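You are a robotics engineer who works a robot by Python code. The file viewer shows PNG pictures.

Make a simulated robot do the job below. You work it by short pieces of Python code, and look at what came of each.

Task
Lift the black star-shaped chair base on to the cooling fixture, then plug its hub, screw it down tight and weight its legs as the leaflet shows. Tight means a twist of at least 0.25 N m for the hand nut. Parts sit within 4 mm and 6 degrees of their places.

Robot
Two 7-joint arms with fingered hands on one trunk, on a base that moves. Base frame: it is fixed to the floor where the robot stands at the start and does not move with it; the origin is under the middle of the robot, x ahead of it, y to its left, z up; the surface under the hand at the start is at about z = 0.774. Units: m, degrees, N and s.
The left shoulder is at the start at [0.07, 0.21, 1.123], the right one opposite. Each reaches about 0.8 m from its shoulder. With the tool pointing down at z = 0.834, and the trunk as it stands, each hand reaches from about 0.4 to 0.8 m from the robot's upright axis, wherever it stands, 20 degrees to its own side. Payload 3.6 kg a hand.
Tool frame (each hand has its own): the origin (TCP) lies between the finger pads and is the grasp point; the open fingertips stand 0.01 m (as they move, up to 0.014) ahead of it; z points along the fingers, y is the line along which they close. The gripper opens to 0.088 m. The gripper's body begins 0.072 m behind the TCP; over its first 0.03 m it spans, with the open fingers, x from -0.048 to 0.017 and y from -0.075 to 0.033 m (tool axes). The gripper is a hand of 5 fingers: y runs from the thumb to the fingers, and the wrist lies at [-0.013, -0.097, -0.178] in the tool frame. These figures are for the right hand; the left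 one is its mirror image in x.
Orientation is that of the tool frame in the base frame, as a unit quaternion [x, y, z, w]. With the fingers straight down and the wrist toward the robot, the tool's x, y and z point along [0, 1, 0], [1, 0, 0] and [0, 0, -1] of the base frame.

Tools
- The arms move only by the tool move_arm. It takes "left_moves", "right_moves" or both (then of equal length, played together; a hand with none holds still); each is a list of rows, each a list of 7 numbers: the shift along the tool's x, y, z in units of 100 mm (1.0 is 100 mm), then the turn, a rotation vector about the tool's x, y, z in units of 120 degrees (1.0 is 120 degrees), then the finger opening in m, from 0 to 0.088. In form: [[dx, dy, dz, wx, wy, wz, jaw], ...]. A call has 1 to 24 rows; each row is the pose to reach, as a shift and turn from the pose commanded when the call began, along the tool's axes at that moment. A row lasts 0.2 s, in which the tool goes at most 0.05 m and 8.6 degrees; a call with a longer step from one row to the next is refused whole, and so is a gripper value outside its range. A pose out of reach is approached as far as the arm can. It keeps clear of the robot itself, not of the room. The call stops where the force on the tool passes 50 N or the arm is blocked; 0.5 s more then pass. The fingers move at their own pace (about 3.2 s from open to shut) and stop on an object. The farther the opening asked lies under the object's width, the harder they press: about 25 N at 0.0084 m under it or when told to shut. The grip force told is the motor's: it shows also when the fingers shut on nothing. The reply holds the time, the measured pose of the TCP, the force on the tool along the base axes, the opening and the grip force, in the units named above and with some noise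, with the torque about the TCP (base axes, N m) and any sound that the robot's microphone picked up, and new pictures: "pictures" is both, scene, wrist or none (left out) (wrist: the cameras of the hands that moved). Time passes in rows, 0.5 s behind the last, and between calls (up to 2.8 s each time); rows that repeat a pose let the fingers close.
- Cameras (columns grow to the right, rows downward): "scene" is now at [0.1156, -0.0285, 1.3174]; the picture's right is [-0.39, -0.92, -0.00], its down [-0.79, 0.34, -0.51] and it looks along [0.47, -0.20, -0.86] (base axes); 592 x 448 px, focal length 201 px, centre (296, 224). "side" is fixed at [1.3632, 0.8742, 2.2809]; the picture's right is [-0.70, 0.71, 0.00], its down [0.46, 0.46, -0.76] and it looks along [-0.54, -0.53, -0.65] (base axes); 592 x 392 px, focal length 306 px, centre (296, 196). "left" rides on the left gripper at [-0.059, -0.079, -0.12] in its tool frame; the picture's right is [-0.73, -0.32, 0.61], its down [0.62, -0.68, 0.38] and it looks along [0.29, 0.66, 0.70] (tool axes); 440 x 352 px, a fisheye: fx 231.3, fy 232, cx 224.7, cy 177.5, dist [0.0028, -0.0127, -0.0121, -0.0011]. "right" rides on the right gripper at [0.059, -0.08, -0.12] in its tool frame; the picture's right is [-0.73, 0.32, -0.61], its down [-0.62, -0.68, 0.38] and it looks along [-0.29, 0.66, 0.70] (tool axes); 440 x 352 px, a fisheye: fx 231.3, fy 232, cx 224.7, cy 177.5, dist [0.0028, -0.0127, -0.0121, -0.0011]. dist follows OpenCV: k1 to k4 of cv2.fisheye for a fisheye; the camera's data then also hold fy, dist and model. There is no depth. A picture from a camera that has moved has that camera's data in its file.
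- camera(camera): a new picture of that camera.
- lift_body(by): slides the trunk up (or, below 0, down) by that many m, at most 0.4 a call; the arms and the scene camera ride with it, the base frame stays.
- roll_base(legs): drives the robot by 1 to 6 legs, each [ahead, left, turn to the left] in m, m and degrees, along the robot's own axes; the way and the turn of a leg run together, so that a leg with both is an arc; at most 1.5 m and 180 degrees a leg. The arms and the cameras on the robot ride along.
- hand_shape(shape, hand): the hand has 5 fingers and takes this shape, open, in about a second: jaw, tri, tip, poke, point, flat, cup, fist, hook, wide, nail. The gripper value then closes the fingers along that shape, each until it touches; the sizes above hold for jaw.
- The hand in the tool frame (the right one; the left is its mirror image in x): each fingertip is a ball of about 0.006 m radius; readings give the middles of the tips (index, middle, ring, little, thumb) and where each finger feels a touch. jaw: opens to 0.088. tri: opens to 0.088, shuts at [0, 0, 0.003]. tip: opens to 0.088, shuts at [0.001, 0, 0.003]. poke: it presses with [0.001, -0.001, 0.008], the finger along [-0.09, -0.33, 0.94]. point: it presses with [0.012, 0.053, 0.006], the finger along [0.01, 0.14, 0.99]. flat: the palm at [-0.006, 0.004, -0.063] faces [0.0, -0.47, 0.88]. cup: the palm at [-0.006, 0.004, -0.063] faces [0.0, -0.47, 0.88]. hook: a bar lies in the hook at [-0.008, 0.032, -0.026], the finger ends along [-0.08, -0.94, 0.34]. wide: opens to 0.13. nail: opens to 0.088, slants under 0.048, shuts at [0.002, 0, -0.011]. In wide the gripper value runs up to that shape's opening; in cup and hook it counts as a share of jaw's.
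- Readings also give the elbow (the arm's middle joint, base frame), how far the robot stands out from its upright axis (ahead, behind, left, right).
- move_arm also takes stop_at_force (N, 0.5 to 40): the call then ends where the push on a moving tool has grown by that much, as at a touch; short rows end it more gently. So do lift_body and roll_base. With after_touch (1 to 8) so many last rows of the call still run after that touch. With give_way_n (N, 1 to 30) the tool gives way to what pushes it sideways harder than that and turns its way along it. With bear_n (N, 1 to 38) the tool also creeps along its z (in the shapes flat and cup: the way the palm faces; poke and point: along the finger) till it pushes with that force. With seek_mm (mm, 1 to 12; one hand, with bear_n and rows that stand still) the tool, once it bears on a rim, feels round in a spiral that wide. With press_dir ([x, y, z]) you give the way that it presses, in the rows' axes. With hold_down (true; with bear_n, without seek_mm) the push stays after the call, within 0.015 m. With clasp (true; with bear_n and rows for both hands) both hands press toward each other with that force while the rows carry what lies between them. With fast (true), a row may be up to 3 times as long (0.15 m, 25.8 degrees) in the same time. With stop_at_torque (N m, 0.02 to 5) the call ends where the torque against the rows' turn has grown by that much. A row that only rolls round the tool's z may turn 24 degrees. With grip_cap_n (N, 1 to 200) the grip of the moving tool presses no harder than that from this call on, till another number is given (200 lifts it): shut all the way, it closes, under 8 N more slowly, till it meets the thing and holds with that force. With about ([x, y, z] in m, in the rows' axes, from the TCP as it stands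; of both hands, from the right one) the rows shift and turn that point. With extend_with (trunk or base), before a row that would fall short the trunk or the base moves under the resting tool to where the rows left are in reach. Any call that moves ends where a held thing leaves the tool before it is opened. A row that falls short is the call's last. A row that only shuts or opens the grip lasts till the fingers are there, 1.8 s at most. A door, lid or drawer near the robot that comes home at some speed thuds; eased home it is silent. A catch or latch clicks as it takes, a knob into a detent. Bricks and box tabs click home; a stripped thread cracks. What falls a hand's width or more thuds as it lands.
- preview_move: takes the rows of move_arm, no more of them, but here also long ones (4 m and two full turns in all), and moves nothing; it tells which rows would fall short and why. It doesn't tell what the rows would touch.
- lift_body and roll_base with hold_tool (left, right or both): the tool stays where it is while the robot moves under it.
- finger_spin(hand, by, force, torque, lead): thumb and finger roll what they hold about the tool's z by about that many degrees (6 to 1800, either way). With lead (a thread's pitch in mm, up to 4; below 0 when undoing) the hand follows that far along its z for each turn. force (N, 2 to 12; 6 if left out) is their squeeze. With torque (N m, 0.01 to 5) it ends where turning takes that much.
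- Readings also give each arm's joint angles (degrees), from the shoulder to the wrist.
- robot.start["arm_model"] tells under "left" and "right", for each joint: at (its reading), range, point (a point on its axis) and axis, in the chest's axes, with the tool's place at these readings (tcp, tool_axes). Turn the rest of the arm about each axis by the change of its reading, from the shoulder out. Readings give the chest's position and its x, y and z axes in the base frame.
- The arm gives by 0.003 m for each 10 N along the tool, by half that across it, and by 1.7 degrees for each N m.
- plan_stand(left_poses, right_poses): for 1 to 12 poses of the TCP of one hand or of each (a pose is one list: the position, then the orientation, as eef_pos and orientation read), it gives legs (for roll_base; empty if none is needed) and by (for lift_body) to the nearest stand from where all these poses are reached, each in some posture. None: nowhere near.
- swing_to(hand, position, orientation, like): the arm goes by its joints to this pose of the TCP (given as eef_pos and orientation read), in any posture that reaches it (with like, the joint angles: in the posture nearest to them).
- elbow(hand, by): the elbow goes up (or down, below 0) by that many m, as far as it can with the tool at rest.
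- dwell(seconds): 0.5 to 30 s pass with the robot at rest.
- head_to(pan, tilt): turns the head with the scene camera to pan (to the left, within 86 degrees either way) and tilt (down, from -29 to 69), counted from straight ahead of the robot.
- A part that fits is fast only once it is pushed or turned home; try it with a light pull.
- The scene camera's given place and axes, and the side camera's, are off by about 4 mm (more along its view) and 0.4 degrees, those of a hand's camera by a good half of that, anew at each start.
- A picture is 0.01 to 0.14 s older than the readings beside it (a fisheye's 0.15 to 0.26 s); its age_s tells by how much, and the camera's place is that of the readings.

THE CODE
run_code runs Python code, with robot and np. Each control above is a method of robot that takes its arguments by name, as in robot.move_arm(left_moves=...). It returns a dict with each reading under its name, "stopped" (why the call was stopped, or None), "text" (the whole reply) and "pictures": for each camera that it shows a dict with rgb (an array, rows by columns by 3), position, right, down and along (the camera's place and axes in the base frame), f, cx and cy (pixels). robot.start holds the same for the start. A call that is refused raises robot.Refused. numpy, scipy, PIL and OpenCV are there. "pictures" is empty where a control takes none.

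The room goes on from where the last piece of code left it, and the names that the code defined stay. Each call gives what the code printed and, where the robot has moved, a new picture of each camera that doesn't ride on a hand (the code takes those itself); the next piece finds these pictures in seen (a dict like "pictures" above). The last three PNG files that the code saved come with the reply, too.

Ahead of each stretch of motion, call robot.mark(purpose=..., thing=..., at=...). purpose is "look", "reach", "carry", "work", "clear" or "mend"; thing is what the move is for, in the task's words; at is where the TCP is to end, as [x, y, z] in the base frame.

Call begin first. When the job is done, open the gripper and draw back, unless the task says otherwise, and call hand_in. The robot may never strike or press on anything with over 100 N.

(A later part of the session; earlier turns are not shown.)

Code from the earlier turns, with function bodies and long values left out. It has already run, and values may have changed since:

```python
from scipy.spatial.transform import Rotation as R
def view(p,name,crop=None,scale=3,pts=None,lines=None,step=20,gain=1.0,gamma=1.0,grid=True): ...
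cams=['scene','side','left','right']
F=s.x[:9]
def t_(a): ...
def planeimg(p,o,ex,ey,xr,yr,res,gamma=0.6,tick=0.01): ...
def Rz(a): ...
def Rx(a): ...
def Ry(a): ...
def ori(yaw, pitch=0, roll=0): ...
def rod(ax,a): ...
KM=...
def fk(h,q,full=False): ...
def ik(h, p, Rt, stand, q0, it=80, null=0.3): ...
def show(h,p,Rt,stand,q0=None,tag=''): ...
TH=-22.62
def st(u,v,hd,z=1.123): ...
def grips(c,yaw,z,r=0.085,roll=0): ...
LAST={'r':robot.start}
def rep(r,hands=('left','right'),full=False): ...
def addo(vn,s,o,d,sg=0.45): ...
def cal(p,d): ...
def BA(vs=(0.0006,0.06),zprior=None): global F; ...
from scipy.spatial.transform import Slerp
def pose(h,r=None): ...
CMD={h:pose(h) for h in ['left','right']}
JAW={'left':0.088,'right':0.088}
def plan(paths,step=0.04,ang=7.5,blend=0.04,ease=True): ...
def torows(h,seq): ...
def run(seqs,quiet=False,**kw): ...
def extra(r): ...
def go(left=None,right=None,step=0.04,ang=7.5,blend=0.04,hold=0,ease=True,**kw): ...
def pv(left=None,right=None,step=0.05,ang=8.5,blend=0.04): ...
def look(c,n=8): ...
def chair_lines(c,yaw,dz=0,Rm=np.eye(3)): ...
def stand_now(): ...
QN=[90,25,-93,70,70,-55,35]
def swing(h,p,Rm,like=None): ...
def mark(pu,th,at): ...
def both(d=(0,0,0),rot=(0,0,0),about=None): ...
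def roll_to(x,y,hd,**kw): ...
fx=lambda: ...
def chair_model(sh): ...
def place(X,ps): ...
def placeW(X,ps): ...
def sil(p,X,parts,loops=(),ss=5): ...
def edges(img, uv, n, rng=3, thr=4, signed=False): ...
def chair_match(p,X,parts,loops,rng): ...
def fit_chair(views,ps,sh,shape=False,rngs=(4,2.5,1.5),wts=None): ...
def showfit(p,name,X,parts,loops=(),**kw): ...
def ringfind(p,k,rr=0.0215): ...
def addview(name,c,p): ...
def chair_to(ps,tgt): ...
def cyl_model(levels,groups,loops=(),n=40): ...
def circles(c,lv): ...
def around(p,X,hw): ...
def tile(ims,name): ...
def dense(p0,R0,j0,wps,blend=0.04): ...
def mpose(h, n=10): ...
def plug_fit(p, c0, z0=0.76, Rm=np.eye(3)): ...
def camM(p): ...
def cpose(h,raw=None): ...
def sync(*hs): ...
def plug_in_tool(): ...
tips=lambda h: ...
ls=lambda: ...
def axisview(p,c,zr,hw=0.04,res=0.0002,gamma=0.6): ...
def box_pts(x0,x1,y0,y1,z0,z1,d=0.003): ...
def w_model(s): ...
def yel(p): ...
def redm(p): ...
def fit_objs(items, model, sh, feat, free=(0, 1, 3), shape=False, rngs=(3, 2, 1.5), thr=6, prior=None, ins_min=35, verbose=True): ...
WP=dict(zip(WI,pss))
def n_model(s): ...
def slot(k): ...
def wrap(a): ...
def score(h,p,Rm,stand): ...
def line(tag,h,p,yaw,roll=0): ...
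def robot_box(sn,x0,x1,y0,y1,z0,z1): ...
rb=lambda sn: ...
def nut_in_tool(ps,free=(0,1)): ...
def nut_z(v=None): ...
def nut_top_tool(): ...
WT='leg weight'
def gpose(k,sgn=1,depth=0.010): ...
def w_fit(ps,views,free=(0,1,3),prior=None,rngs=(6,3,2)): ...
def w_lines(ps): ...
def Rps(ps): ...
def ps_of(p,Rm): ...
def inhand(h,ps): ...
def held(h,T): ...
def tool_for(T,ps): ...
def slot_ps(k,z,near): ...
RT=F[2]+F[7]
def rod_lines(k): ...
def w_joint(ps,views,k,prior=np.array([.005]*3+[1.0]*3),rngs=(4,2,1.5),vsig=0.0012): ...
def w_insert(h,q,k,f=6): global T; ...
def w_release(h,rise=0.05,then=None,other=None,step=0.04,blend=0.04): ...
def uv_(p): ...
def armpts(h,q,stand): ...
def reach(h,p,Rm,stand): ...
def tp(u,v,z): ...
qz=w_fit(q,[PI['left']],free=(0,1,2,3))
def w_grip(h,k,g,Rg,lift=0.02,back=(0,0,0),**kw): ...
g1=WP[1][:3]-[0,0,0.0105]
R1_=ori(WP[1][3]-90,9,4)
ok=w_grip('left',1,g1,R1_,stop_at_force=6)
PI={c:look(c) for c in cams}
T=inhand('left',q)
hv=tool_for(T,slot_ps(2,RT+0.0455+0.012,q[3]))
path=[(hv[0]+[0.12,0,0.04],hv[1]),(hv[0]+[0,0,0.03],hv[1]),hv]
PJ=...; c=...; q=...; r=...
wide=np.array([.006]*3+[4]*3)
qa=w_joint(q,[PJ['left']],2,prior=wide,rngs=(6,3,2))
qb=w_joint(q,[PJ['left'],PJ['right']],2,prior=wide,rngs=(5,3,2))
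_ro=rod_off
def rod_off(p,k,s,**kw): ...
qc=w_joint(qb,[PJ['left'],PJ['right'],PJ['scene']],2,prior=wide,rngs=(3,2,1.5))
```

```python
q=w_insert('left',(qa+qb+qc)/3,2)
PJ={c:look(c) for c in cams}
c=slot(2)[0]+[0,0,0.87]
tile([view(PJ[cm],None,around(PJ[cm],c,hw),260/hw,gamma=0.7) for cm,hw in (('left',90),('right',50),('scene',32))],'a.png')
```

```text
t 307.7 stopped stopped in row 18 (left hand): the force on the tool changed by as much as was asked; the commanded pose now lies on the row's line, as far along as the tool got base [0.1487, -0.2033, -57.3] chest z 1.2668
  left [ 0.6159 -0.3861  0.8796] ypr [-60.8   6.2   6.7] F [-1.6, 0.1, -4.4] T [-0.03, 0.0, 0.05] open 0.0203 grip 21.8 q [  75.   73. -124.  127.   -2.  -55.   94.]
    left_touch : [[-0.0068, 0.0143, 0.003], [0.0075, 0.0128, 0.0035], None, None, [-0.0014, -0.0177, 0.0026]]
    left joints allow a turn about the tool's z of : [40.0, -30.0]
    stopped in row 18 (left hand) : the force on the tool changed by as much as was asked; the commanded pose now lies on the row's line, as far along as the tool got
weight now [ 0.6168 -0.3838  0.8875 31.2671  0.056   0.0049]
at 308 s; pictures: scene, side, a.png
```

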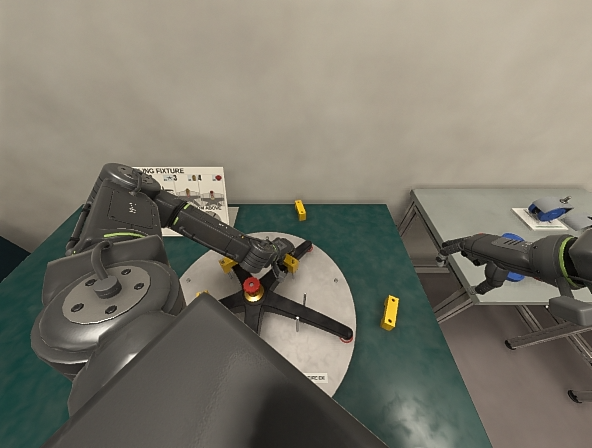

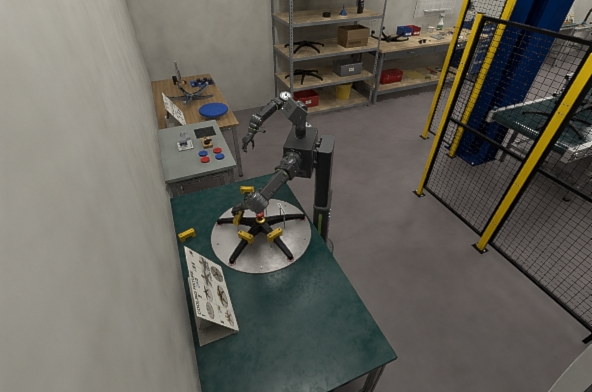

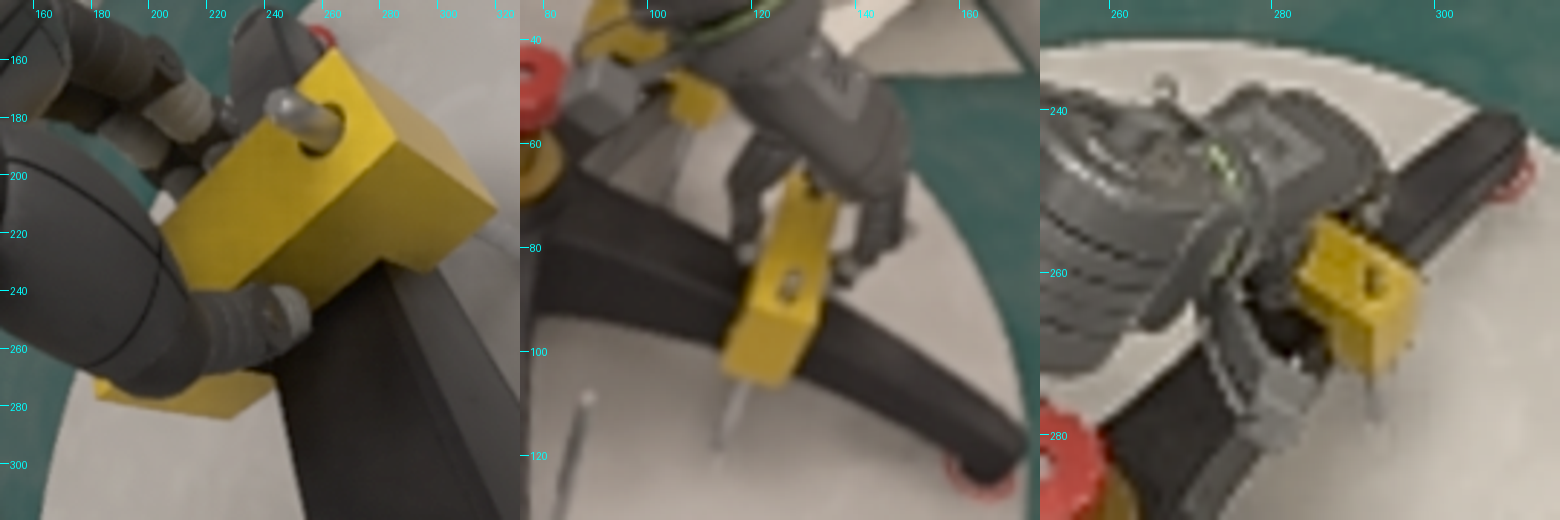

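```python
def gp2(ps,roll=31): 
    Rg=ori(ps[3]-90,0,roll); return ps[:3]-[0,0,0.013]-Rg@[0,0,0.003],Rg
g,Rg=gp2(WP[2]); sn=stand_now(); print(reach('left',g,Rg,(*sn[:3],1.087)))
p0,R0=CMD['left']
path=[(p0+[0,0,0.065],R0,0.046),(p0+[0.1,-0.07,0.11],ori(-75,2,16),0.046),(g+[0,0,0.215],Rg,0.046)]
r=pv(left=path)
if 'short' not in r['text']:
    mark('clear',WT,p0+[0,0,0.065]); JAW['left']=0.046
    r=run({'left':[(p0,R0,0.046)]},quiet=True)
    mark('reach',WT,g)
    r=go(left=path,step=0.033,blend=0.03,quiet=True); print(r['left_elbow'])
    if r['left_elbow'][2]-0.18>1.0 and not r['stopped']:
        r=rep(robot.lift_body(by=-0.18)); sync(); print(r['left_elbow'])
        PI={c:look(c) for c in cams}
        q=w_fit(WP[2],[PI['left']]); print(q,WP[2],cpose('left')[0]); print(w_fit(q,[PI['left']],free=(0,1,2,3)))
        pv(left=[gp2(q)])
        view(PI['left'],'a.png',None,2.5,gamma=0.7,lines=w_lines(q))
```

```text
(0.581, array([ 0.95 , -0.101,  0.956]))
9 rows: every row is in reach
left fingertips at the last pose, as now bent (base frame): [[0.897, -0.585, 1.004], [0.909, -0.587, 1.01], [0.894, -0.563, 1.068], [0.9, -0.563, 1.078], [0.907, -0.549, 1.008]]
t 309.4 stopped None base [0.1487, -0.2033, -57.3] chest z 1.268
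  left [ 0.6161 -0.3857  0.8793] ypr [-60.8   6.3   6.5] F [-0.3, -0.3, 0.4] T [-0.01, -0.03, -0.02] open 0.0465 grip 0.0 q [  75.   73. -124.  127.   -2.  -55.   94.]
    left_mean force : [-0.33, 0.1, -0.91]
    right_mean force : [-0.01, -0.1, 0.06]
    left joints allow a turn about the tool's z of : [40.0, -30.0]
t 313.5 stopped None base [0.1487, -0.2033, -57.3] chest z 1.2678
  left [ 0.9047 -0.5683  1.0086] ypr [-98.9  -0.1  31.2] F [-0.1, -0.1, -0.5] T [-0.01, 0.01, -0.02] open 0.0465 grip 0.0 q [  86.   47. -105.   48.  110.  -28.  -58.]
    left joints allow a turn about the tool's z of : [20.0, 0.0]
[0.6651, -0.231, 1.2437]
t 316.3 stopped None base [0.1487, -0.2033, -57.3] chest z 1.0874
  left [ 0.9026 -0.5672  0.8312] ypr [-98.9  -0.1  31.2] F [-0.1, 0.3, -0.9] T [-0.02, 0.01, -0.01] open 0.0465 grip 0.1 q [  86.   46. -106.   48.  111.  -28.  -58.]
  right [ 0.3027 -0.6151  0.9625] ypr [0.5 0.2 0.3] F [-0.5, -0.2, 0.3] T [0.03, -0.01, -0.02] open 0.0471 grip 0.0 q [ 122.   54. -116.  126.   97.  -43.   14.]
[0.6635, -0.2341, 1.064]
[(92, 0.18)]
[ 0.9029 -0.5668  0.8069 -9.1979  0.      0.    ] [ 0.9047 -0.5671  0.8069 -8.5561  0.      0.    ] [ 0.9024 -0.5665  0.8308]
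[(91, 0.19)]
[ 0.903  -0.5668  0.8067 -9.1775  0.      0.    ]
1 rows: every row is in reach
left fingertips at the last pose, as now bent (base frame): [[0.894, -0.596, 0.79], [0.906, -0.598, 0.797], [0.898, -0.561, 0.846], [0.903, -0.561, 0.856], [0.909, -0.538, 0.794]]
at 316 s; pictures: scene, side, a.png
```

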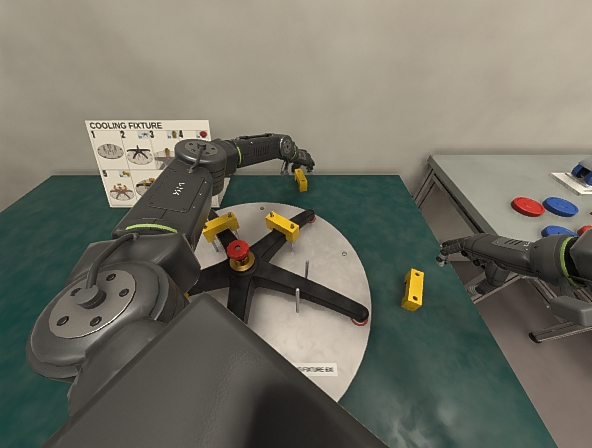

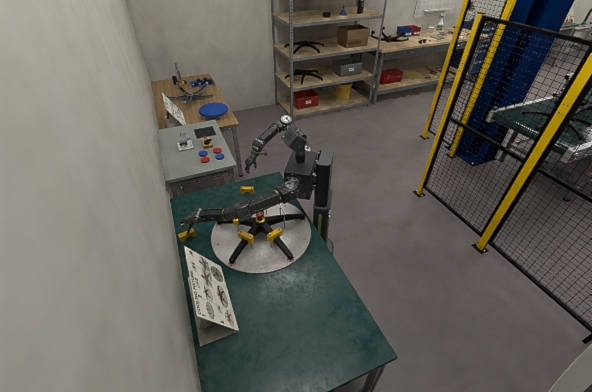

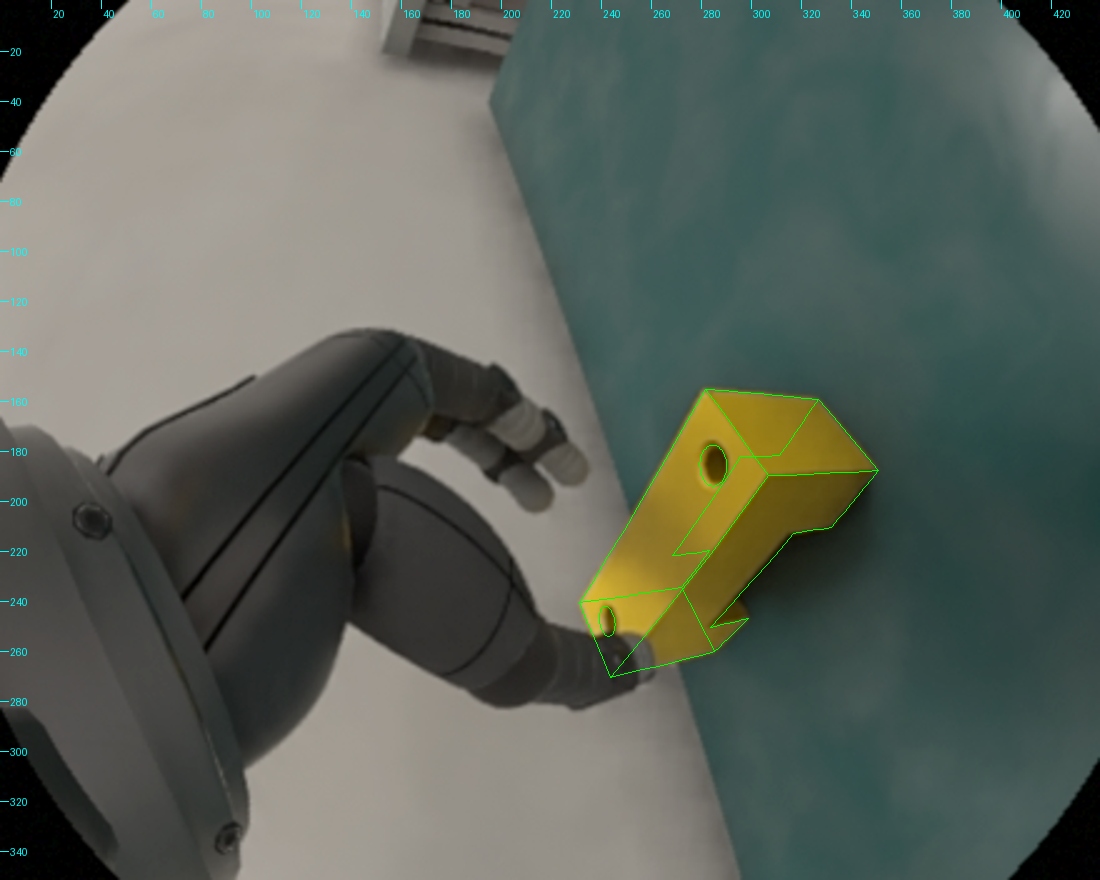

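```python
WP[2]=q
ok=w_grip('left',2,*gp2(q)); print(ok)
PI={c:look(c) for c in cams}
q=w_fit(WP[2]+[0,0,0.018*ok,0,0,0],[PI['left'],PI['scene']],free=range(6),prior=np.array([.004]*3+[3]*3),rngs=(8,5,3,2)); T=inhand('left',q); print(q,T[0])
view(PI['left'],'a.png',around(PI['left'],q[:3]-[0,0,0.015],90),6,gamma=0.7,lines=w_lines(q))
hv=tool_for(T,slot_ps(1,RT+0.0455+0.012,q[3]))
for u,v,th,z in [(0.05,-0.05,0,1.087),(0.05,-0.03,5,1.087),(0.04,-0.03,12,1.087),(0.04,0.0,12,1.087),(0.05,-0.05,0,1.15)]:
    sE=st(u,v,TH+th,z); print('stand',u,v,th,z)
    for dz in (0.02,-0.072):
        show('left',hv[0]+[0,0,dz],hv[1],sE,QN,'   slot1')
        show('right',slot(0)[0]+[0,0,0.95+dz],ori(wrap(slot(0)[1]+180),0,6),sE,QN,'   slot0')
    show('right',gpose(5)[0],ori(WP[5][3]+90,0,6),sE,QN,'   W5')
```

```text
t 318.3 stopped None base [0.1487, -0.2033, -57.3] chest z 1.0875
  left [ 0.9027 -0.5679  0.7952] ypr [-98.9  -0.1  31.2] F [0.9, 0.6, 0.3] T [-0.03, -0.02, 0.0] open 0.0436 grip 0.0 q [  80.   44. -102.   44.  113.  -26.  -63.]
    left joints allow a turn about the tool's z of : [10.0, 0.0]
[(63, 0.19)]
weight from tool (along, across, up) [0.0002 0.0016 0.0009] [ 0.9014 -0.5654  0.8069 -7.4911  0.      0.    ]
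t 321.1 stopped None base [0.1487, -0.2033, -57.3] chest z 1.0875
  left [ 0.903  -0.5675  0.795 ] ypr [-99.   -0.1  30.9] F [-2.7, 2.0, 0.6] T [0.03, -0.01, -0.01] open 0.0225 grip 22.0 q [  80.   44. -102.   44.  113.  -26.  -63.]
    left_mean force : [-0.36, 0.51, 0.04]
    left_touch : [[-0.0064, 0.0139, 0.0032], [0.0084, 0.014, 0.0028], None, None, [-0.0004, -0.0152, 0.0028]]
    right_mean force : [-0.22, 0.21, -0.08]
    left joints allow a turn about the tool's z of : [10.0, 0.0]
t 322.4 stopped None base [0.1487, -0.2033, -57.3] chest z 1.0896
  left [ 0.9032 -0.5673  0.8166] ypr [-99.   -0.1  30.9] F [-0.4, 0.0, -7.4] T [0.04, 0.02, 0.0] open 0.0221 grip 22.4 q [  83.   46. -103.   47.  110.  -27.  -60.]
    left_touch : [[-0.0068, 0.0149, 0.0033], [0.0074, 0.0141, 0.0027], None, None, [-0.0009, -0.015, 0.0033]]
    left joints allow a turn about the tool's z of : [20.0, 0.0]
True
[(117, 0.16), (87, 0.17)]
[ 0.9049 -0.5678  0.8242 -7.7314 -0.4107  1.0949] [ 0.0061  0.0006 -0.0071]
stand 0.05 -0.05 0 1.087
   slot1 left [ 92.  18. -85.  98.  87. -49. -39.] err 0.000 margin 32 elbow [0.47 0.05 1.1 ]
   slot0 right [ 132.   16. -114.  129.   77.  -65.  119.] err 0.000 margin 15 elbow [ 0.2  -0.43  1.28]
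   slot1 left [ 80.  18. -87.  98.  75. -45. -39.] err 0.000 margin 36 elbow [0.47 0.05 1.03]
   slot0 right [ 118.   11. -120.  130.   58.  -69.  130.] err 0.000 margin 12 elbow [ 0.25 -0.42  1.22]
   W5 right [ 69.  65. -80.  63. 125. -71. -75.] err 0.000 margin 10 elbow [ 0.04 -0.59  1.04]
stand 0.05 -0.03 5 1.087
   slot1 left [ 92.   8. -85.  90.  89. -49. -42.] err 0.000 margin 31 elbow [0.46 0.05 1.1 ]
   slot0 right [ 134.   25. -117.  136.   76.  -67.  120.] err 0.000 margin 8 elbow [ 0.21 -0.43  1.28]
   slot1 left [ 80.   8. -87.  89.  77. -45. -43.] err 0.000 margin 31 elbow [0.46 0.05 1.03]
   slot0 right [ 119.   20. -123.  137.   56.  -71.  132.] err 0.000 margin 7 elbow [ 0.27 -0.43  1.22]
   W5 right [ 64.  72. -76.  62. 127. -72. -79.] err 0.000 margin 9 elbow [ 0.06 -0.57  1.04]
stand 0.04 -0.03 12 1.087
   slot1 left [ 91.  -3. -84.  79.  94. -49. -52.] err 0.000 margin 20 elbow [0.42 0.05 1.1 ]
   slot0 right [ 136.   33. -121.  140.   75.  -70.  121.] err 0.000 margin 4 elbow [ 0.22 -0.44  1.27]
   slot1 left [ 79.  -3. -86.  78.  84. -45. -54.] err 0.000 margin 20 elbow [0.42 0.05 1.03]
   slot0 right [ 120.   29. -127.  141.   54.  -74.  133.] err 0.000 margin 3 elbow [ 0.28 -0.43  1.21]
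   W5 right [ 53.  82. -69.  64. 132. -71. -82.] err 0.000 margin 10 elbow [ 0.06 -0.57  1.05]
stand 0.04 0.0 12 1.087
   slot1 left [ 92.  -9. -85.  73.  94. -49. -52.] err 0.000 margin 14 elbow [0.42 0.05 1.1 ]
   slot0 right [ 136.   40. -122.  144.   74.  -72.  118.] err 0.000 margin 0 elbow [ 0.21 -0.44  1.26]
   slot1 left [ 79.  -8. -87.  73.  84. -45. -54.] err 0.000 margin 15 elbow [0.42 0.05 1.03]
   slot0 right [ 119.   37. -127.  144.   51.  -75.  129.] err 0.004 margin 0 elbow [ 0.27 -0.44  1.2 ]
   W5 right [ 56.  79. -71.  54. 133. -76. -87.] err 0.000 margin 5 elbow [ 0.08 -0.54  1.05]
stand 0.05 -0.05 0 1.15
   slot1 left [ 83.  18. -86.  98.  78. -46. -39.] err 0.000 margin 35 elbow [0.47 0.05 1.12]
   slot0 right [ 123.   13. -118.  130.   64.  -67.  127.] err 0.000 margin 14 elbow [ 0.24 -0.42  1.3 ]
   slot1 left [ 71.  17. -88.  94.  69. -41. -42.] err 0.000 margin 40 elbow [0.46 0.05 1.05]
   slot0 right [ 105.   10. -124.  127.   46.  -73.  133.] err 0.000 margin 8 elbow [ 0.27 -0.43  1.22]
   W5 right [ 57.  59. -71.  55. 122. -69. -81.] err 0.000 margin 12 elbow [ 0.06 -0.57  1.06]
at 322 s; pictures: scene, side, a.png
```

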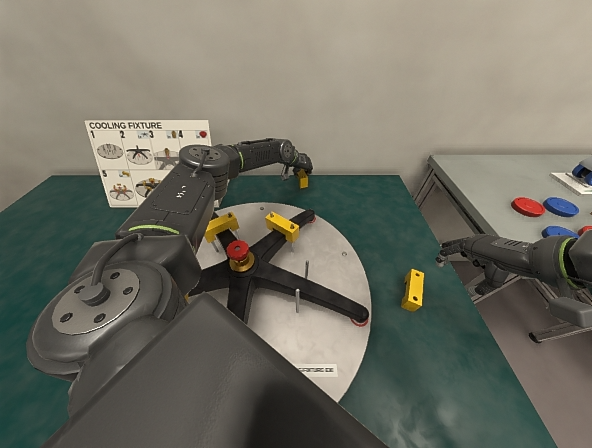

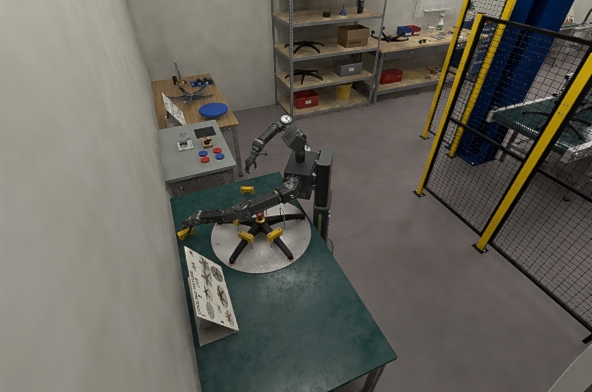

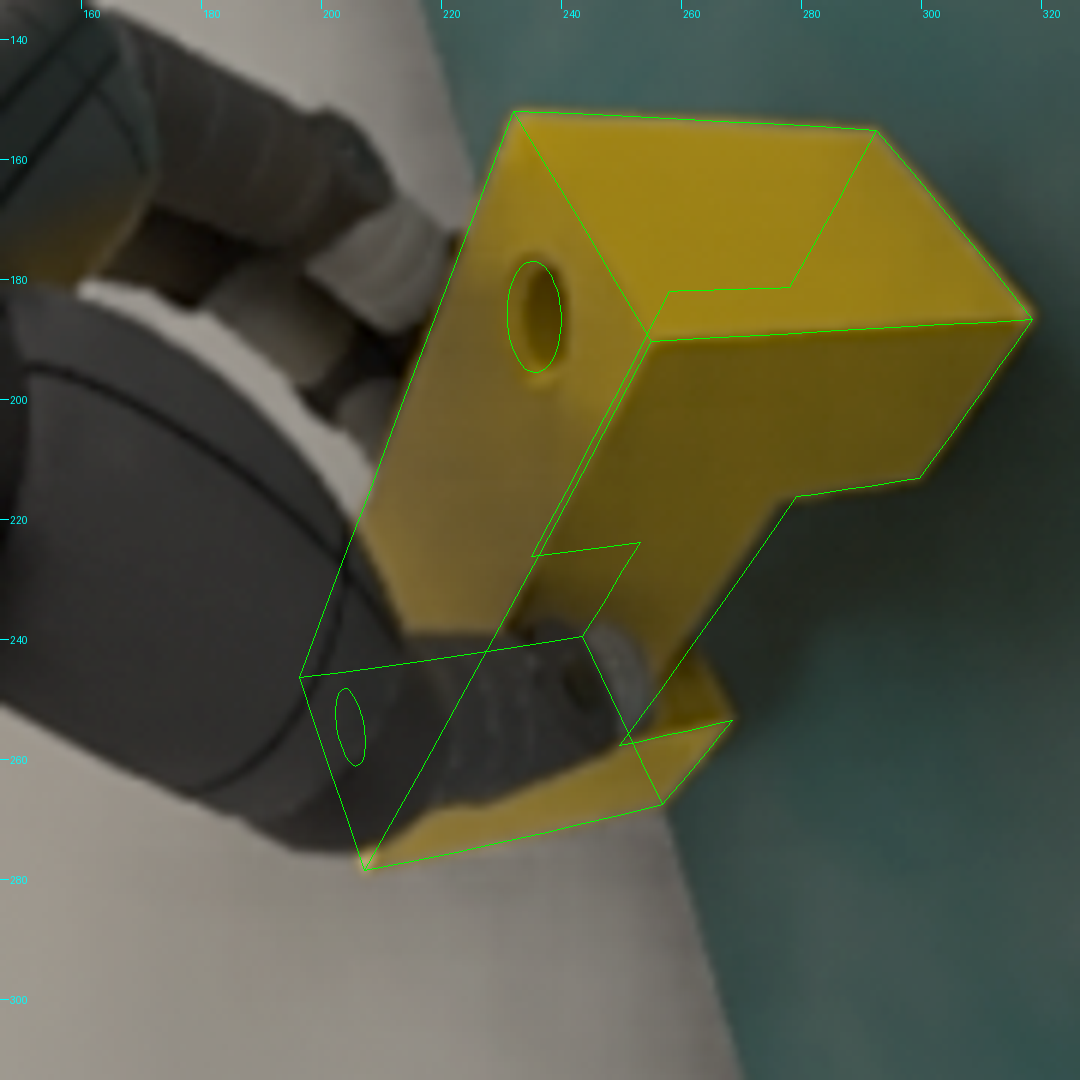

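```python
print(CMD, JAW)
print(q, hv, T)
print(stand_now())
```

```text
{'left': (array([ 0.9014, -0.5665,  0.8165]), array([[ 0.8461, -0.1598,  0.5084],
       [-0.137 , -0.9871, -0.0823],
       [ 0.515 ,  0.    , -0.8572]])), 'right': (array([ 0.3023, -0.6126,  0.9614]), array([[-0.0061,  1.    ,  0.0039],
       [ 1.    ,  0.0061,  0.0064],
       [ 0.0064,  0.0039, -1.    ]]))} {'left': 0.0, 'right': 0.048}
[ 0.9049 -0.5678  0.8242 -7.7314 -0.4107  1.0949] (array([ 0.4403, -0.3674,  0.9489]), array([[ 0.6278, -0.6678,  0.3998],
       [-0.5714, -0.7442, -0.3459],
       [ 0.5286, -0.0113, -0.8488]])) (array([ 0.0061,  0.0006, -0.0071]), array([[ 0.8486, -0.0237,  0.5286],
       [-0.0208, -0.9997, -0.0113],
       [ 0.5287, -0.0014, -0.8488]]))
(0.1487, -0.2033, -57.3, 1.0896)
at 322 s; pictures: none, as the robot has not moved
```

```python
view(look('scene'),'a.png',scale=2,step=50); view(look('side'),'b.png',scale=2,step=50); view(look('left'),'c.png',scale=2,step=50)
print(uv_(CMD['left'][0]),uv_(CMD['right'][0]),uv_(np.r_[F[:2],0]), uv_(np.r_[stand_now()[:2],0]))
E=st(0.05,-0.05,TH,1.089); print(E)
```

```text
[ 1.05  -0.176  0.816] [ 0.515 -0.449  0.961] [ 0.595 -0.028  0.   ] [ 0.215 -0.13   0.   ]
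(np.float64(0.026922922804836557), np.float64(-0.06538467884485487), -22.62, 1.089)
at 322 s; pictures: a.png, b.png, c.png
```

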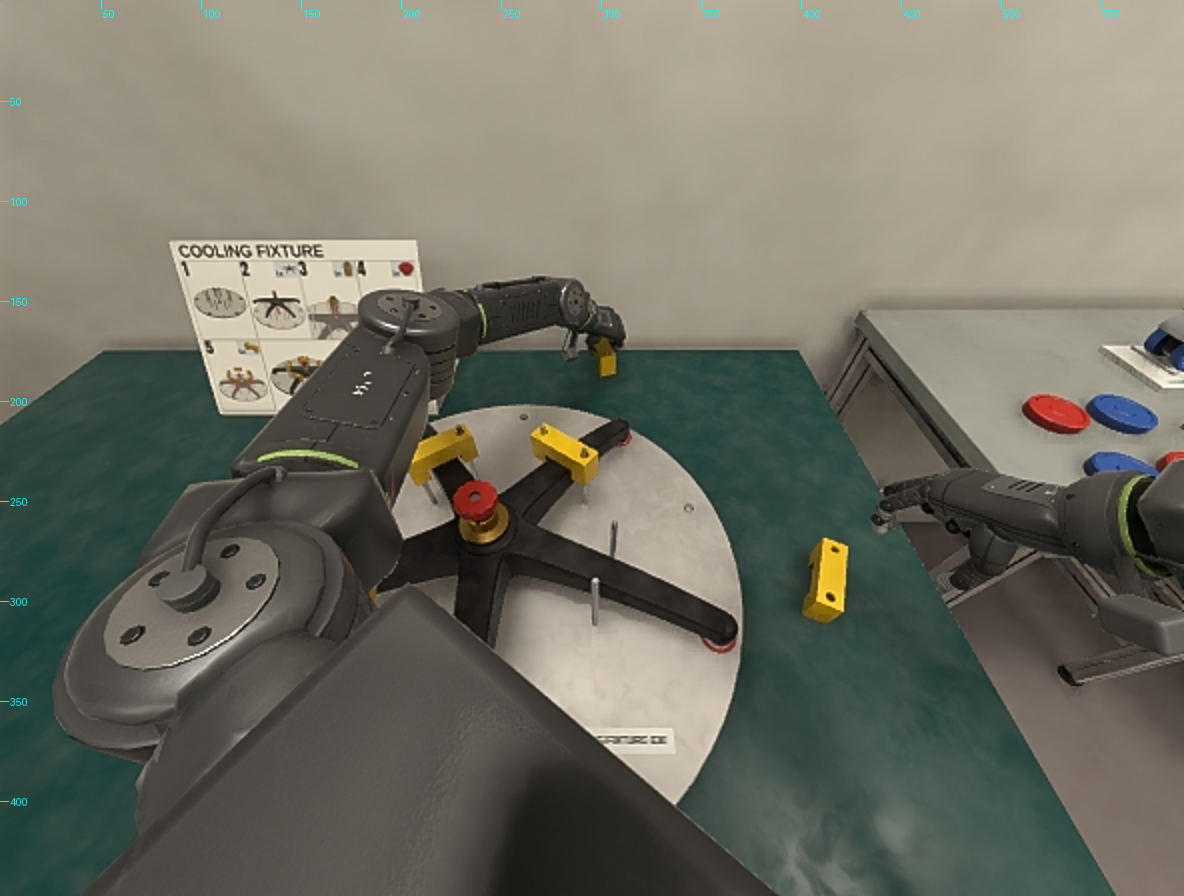

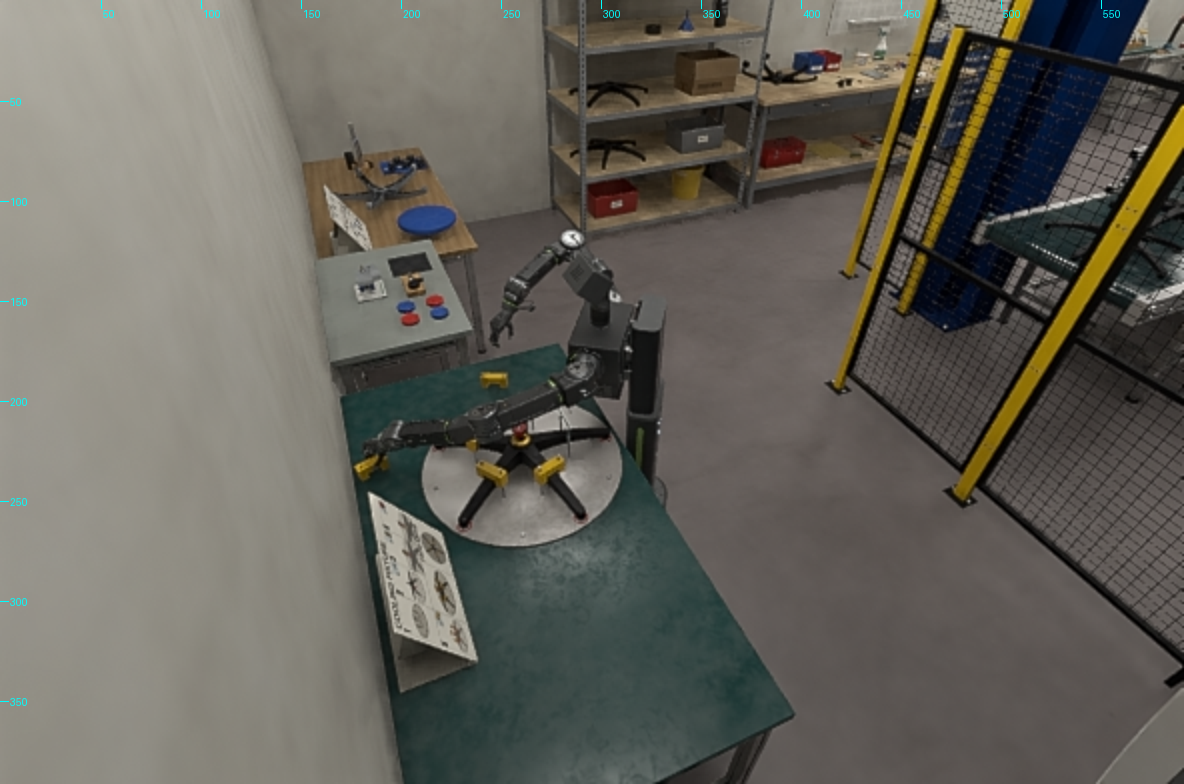

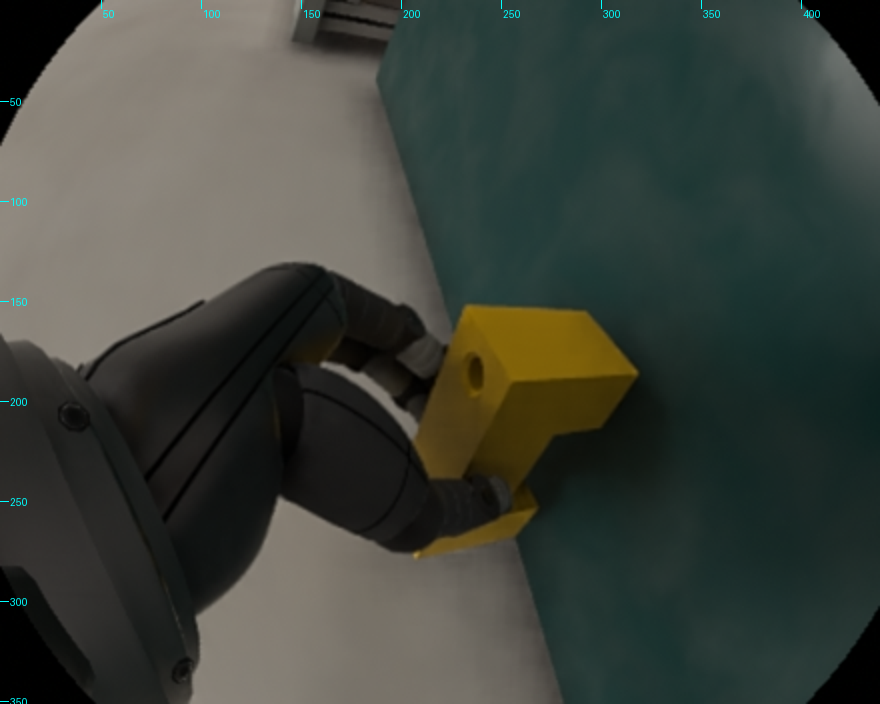

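```python
r=LAST['r']; QN={h:np.array(r[h+'_joint angles']) for h in ('left','right')}; print(QN)
S0=stand_now(); E=st(0.05,-0.06,TH,1.089)
print([ (a,b) for a,b in zip(KM['left'].keys(),KM['left'].values()) if a in('range','rng','lo','hi')])
for tag,p in (('hv',hv[0]),('hv+3',hv[0]+[0,0,0.03]),('mid',np.array([0.52,-0.42,0.985])),('mid2',np.array([0.58,-0.44,0.985]))):
    q0=QN['left']
    for a in (0,0.5,1):
        S=tuple(np.array(S0)*(1-a)+np.array(E)*a)
        q0=show('left',p,hv[1],S,q0,tag+' %.1f'%a)
g5=gpose(5)[0]; R5=ori(WP[5][3]+90,0,6)
for tag,p,Rm in (('park',*CMD['right']),('pre',g5+[0,0,0.10],R5),('g',g5,R5)):
    q0=QN['right']
    for a in (0,0.5,1):
        S=tuple(np.array(S0)*(1-a)+np.array(E)*a)
        q0=show('right',p,Rm,S,q0,tag+' %.1f'%a)
```

```text
{'left': array([  83.4,   45.8, -103.4,   46.7,  110.2,  -27.4,  -59.6]), 'right': array([ 121.6,   53.5, -115.5,  126.8,   96.8,  -43.2,   13.9])}
[('rng', array([[ -66.,  170.],
       [ -23.,  147.],
       [-147.,  147.],
       [   2.,  144.],
       [-164.,  164.],
       [ -81.,   81.],
       [-172.,  172.]]))]
hv 0.0 left [ 95. 110. -86. 144.  74. -51. -13.] err 0.264 margin 0 elbow [0.57 0.08 1.08]
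hv 0.5 left [ 91.  53. -87. 137.  68. -52. -11.] err 0.000 margin 7 elbow [0.58 0.02 1.09]
hv 1.0 left [ 88.  20. -85. 100.  84. -49. -39.] err 0.000 margin 32 elbow [0.47 0.05 1.08]
hv+3 0.0 left [103. 101. -81. 144.  84. -57.  -9.] err 0.218 margin 0 elbow [0.61 0.04 1.09]
hv+3 0.5 left [ 97.  53. -87. 136.  75. -52. -11.] err 0.000 margin 8 elbow [0.58 0.02 1.12]
hv+3 1.0 left [ 92.  20. -84.  99.  88. -50. -39.] err 0.000 margin 31 elbow [0.47 0.05 1.1 ]
mid 0.0 left [ 99.  85. -84. 144.  81. -55. -16.] err 0.036 margin 0 elbow [ 0.65 -0.03  1.1 ]
mid 0.5 left [ 94.  48. -84. 115.  85. -51. -32.] err 0.000 margin 29 elbow [ 0.58 -0.01  1.11]
mid 1.0 left [ 90.   8. -80.  69.  99. -54. -63.] err 0.000 margin 27 elbow [ 0.46 -0.01  1.1 ]
mid2 0.0 left [ 96.  85. -84. 136.  88. -53. -31.] err 0.000 margin 8 elbow [ 0.65 -0.03  1.1 ]
mid2 0.5 left [ 91.  45. -82. 101.  93. -52. -47.] err 0.000 margin 29 elbow [ 0.58 -0.02  1.1 ]
mid2 1.0 left [ 91.  -3. -76.  41. 106. -60. -83.] err 0.000 margin 20 elbow [ 0.43 -0.06  1.1 ]
park 0.0 right [100.  56. -92. 127.  89. -56.  16.] err 0.000 margin 17 elbow [-0.08 -0.66  1.12]
park 0.5 right [ 97.  72. -88. 120.  91. -59.   9.] err 0.000 margin 22 elbow [-0.09 -0.64  1.11]
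park 1.0 right [ 87.  90. -78. 111.  95. -61.  -2.] err 0.000 margin 20 elbow [-0.08 -0.59  1.09]
pre 0.0 right [ 89.  39. -92.  93. 122. -66. -51.] err 0.000 margin 15 elbow [ 0.   -0.68  1.09]
pre 0.5 right [ 90.  54. -93.  84. 124. -69. -57.] err 0.000 margin 12 elbow [ 0.01 -0.65  1.09]
pre 1.0 right [ 91.  68. -95.  70. 128. -75. -66.] err 0.000 margin 6 elbow [ 0.03 -0.6   1.09]
g 0.0 right [ 75.  37. -90.  88. 113. -62. -56.] err 0.000 margin 19 elbow [ 0.01 -0.67  1.02]
g 0.5 right [ 72.  52. -85.  80. 117. -64. -63.] err 0.000 margin 17 elbow [ 0.02 -0.64  1.03]
g 1.0 right [ 68.  65. -79.  65. 123. -69. -73.] err 0.000 margin 12 elbow [ 0.04 -0.6   1.04]
at 322 s; pictures: none, as the robot has not moved
```

```python
mid2=np.array([0.585,-0.44,0.985])
R0=CMD['left'][1]; Sl=Slerp([0,1],R.from_matrix([R0,hv[1]]))
path=[(np.array([0.87,-0.555,0.90]),Sl(0.1).as_matrix()),(np.array([0.75,-0.505,0.985]),Sl(0.5).as_matrix()),(mid2,hv[1])]
r=pv(left=path,step=0.033)
if 'short' not in r['text']:
    mark('carry',WT,hv[0])
    r=go(left=path,step=0.033,blend=0.06)
```

```text
13 rows: every row is in reach
left fingertips at the last pose, as now bent (base frame): [[0.571, -0.453, 0.978], [0.58, -0.462, 0.986], [0.579, -0.433, 1.042], [0.584, -0.438, 1.051], [0.599, -0.429, 0.982]]
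   left err mm [-0.2 -2.5  0.3] deg [0.1  0.09 0.33]
t 325.9 stopped None base [0.1487, -0.2033, -57.3] chest z 1.0861
  left [ 0.5848 -0.4425  0.9853] ypr [-131.6   -0.7   31.8] F [0.4, -1.0, -8.5] T [0.02, -0.01, 0.0] open 0.0214 grip 21.2 q [ 118.   84. -105.  136.   88.  -51.  -29.]
    left_touch : [[-0.0069, 0.0136, 0.0028], [0.0074, 0.0143, 0.0028], None, None, [0.0009, -0.0152, 0.0017]]
    left joints allow a turn about the tool's z of : [170.0, -20.0]
at 326 s; pictures: scene, side
```

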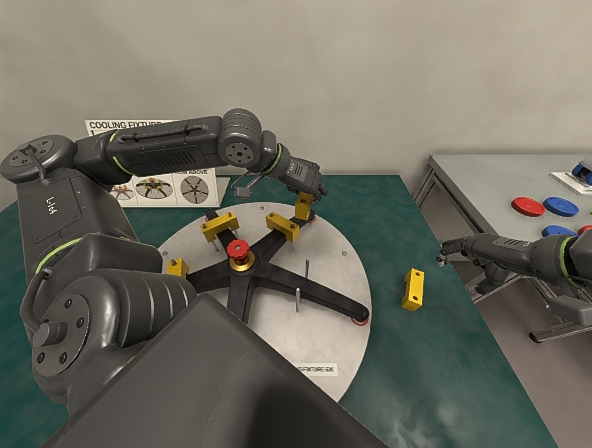

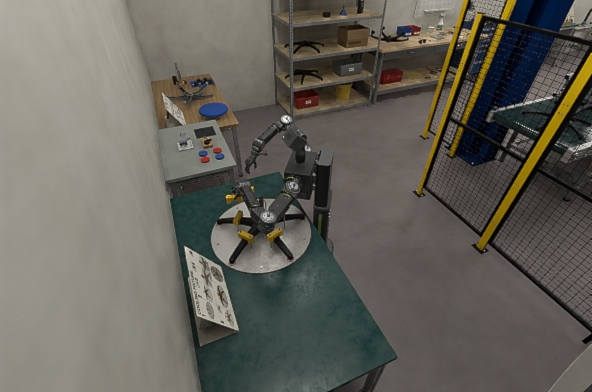

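```python
mark('carry',WT,hv[0])
r=roll_to(E[0],E[1],E[2],hold_tool='both'); print(r['text'][:400])
print(CMD); sync(); print(CMD)
```

```text
t 331.5 stopped None base [0.0293, -0.0743, -23.3] chest z 1.0859
  left [ 0.5834 -0.4481  0.9858] ypr [-131.8   -0.8   31.9] F [-0.3, -0.3, -8.2] T [0.0, 0.03, -0.04] open 0.0214 grip 21.8 q [ 96.  -2. -88.  41. 118. -55. -84.]
  right [ 0.3018 -0.6187  0.9601] ypr [0.4 0.2 0.4] F [0.3, 0.5, -0.6] T [0.01, 0.03, 0.04] open 0.0471 grip 0.0 q [ 125.   90. -115.  111.   96.  -62.   -3.]
    left_touch : [[-0.0071, 0.0154, 0.003], [0.0073, 0.0142, 0.0031], None, None, [-0.0006, -0.0161, 0.0024]]
clock: 331.5
left_eef_pos: [0.5834, -0.4481, 0.9858]
left_orientation: [0.898, -0.345, 0.259, 0.092]
left_contact_force: [-0.3, -0.3, -8.2]
left_wrist_torque: [0.0, 0.03, -0.04]
left_opening: 0.0214
left_grip_force: 21.8
left_shape: tri
left_fingertips: [[-0.0067, 0.0177, 0.0034], [0.0078, 0.018, 0.0025], [0.0202, -0.0034, -0.0547], [0.0314, -0.0037, -0.0594], [-0.0002, -0.0185, 0.0021]]
left_touc
{'left': (array([ 0.585, -0.44 ,  0.985]), array([[ 0.6278, -0.6678,  0.3998],
       [-0.5714, -0.7442, -0.3459],
       [ 0.5286, -0.0113, -0.8488]])), 'right': (array([ 0.3023, -0.6126,  0.9614]), array([[-0.0061,  1.    ,  0.0039],
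       [ 1.    ,  0.0061,  0.0064],
       [ 0.0064,  0.0039, -1.    ]]))}
{'left': (array([ 0.5837, -0.4471,  0.9856]), array([[ 0.6296, -0.6659,  0.4002],
       [-0.5708, -0.7459, -0.3433],
       [ 0.5271, -0.0123, -0.8497]])), 'right': (array([ 0.3013, -0.6174,  0.9606]), array([[-0.0042,  1.    ,  0.0057],
       [ 1.    ,  0.0041,  0.0048],
       [ 0.0048,  0.0057, -1.    ]]))}
at 332 s; pictures: scene, side
```

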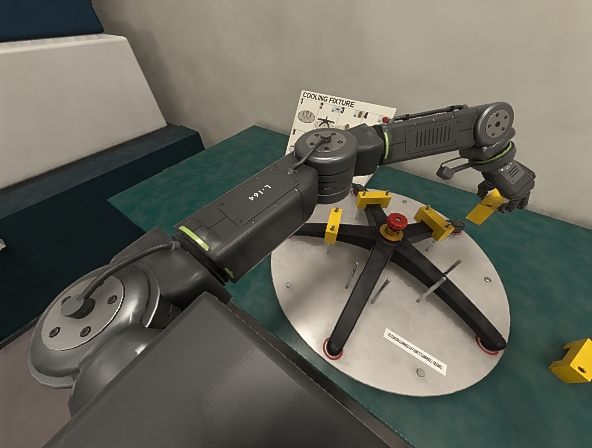

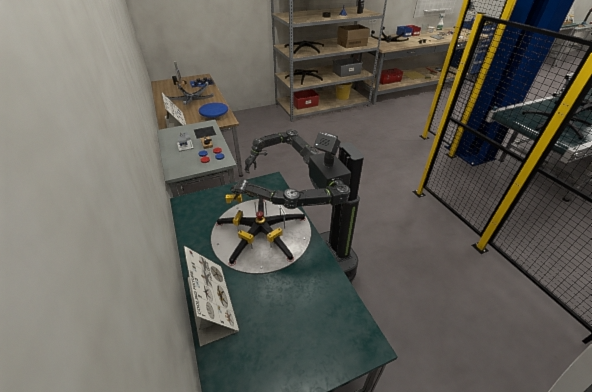

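```python
mark('look',WT,CMD['left'][0])
r=robot.head_to(pan=-12,tilt=52); LAST['r']=r
pl=look('left'); ps_=look('scene'); pr=look('right')
q=held('left',T); print(q)
q=w_fit(q,[pl],free=(0,1,2,3,4,5),prior=wide) if True else q
print(q)
view(ps_,'a.png',scale=2,step=50,lines=w_lines(q)+w_lines(WP[5])+rod_lines(1)+rod_lines(0))
view(pl,'b.png',scale=2,step=50,lines=w_lines(q)+rod_lines(1))
view(pr,'c.png',scale=2,step=50,lines=w_lines(WP[5]))
```

```text
[  0.5845  -0.4485   0.9948 -40.5488   0.1092   0.0365]
[(120, 0.19)]
[  0.5848  -0.4488   0.9952 -41.6283   0.5613  -0.21  ]
at 333 s; pictures: scene, side, a.png, b.png, c.png
```

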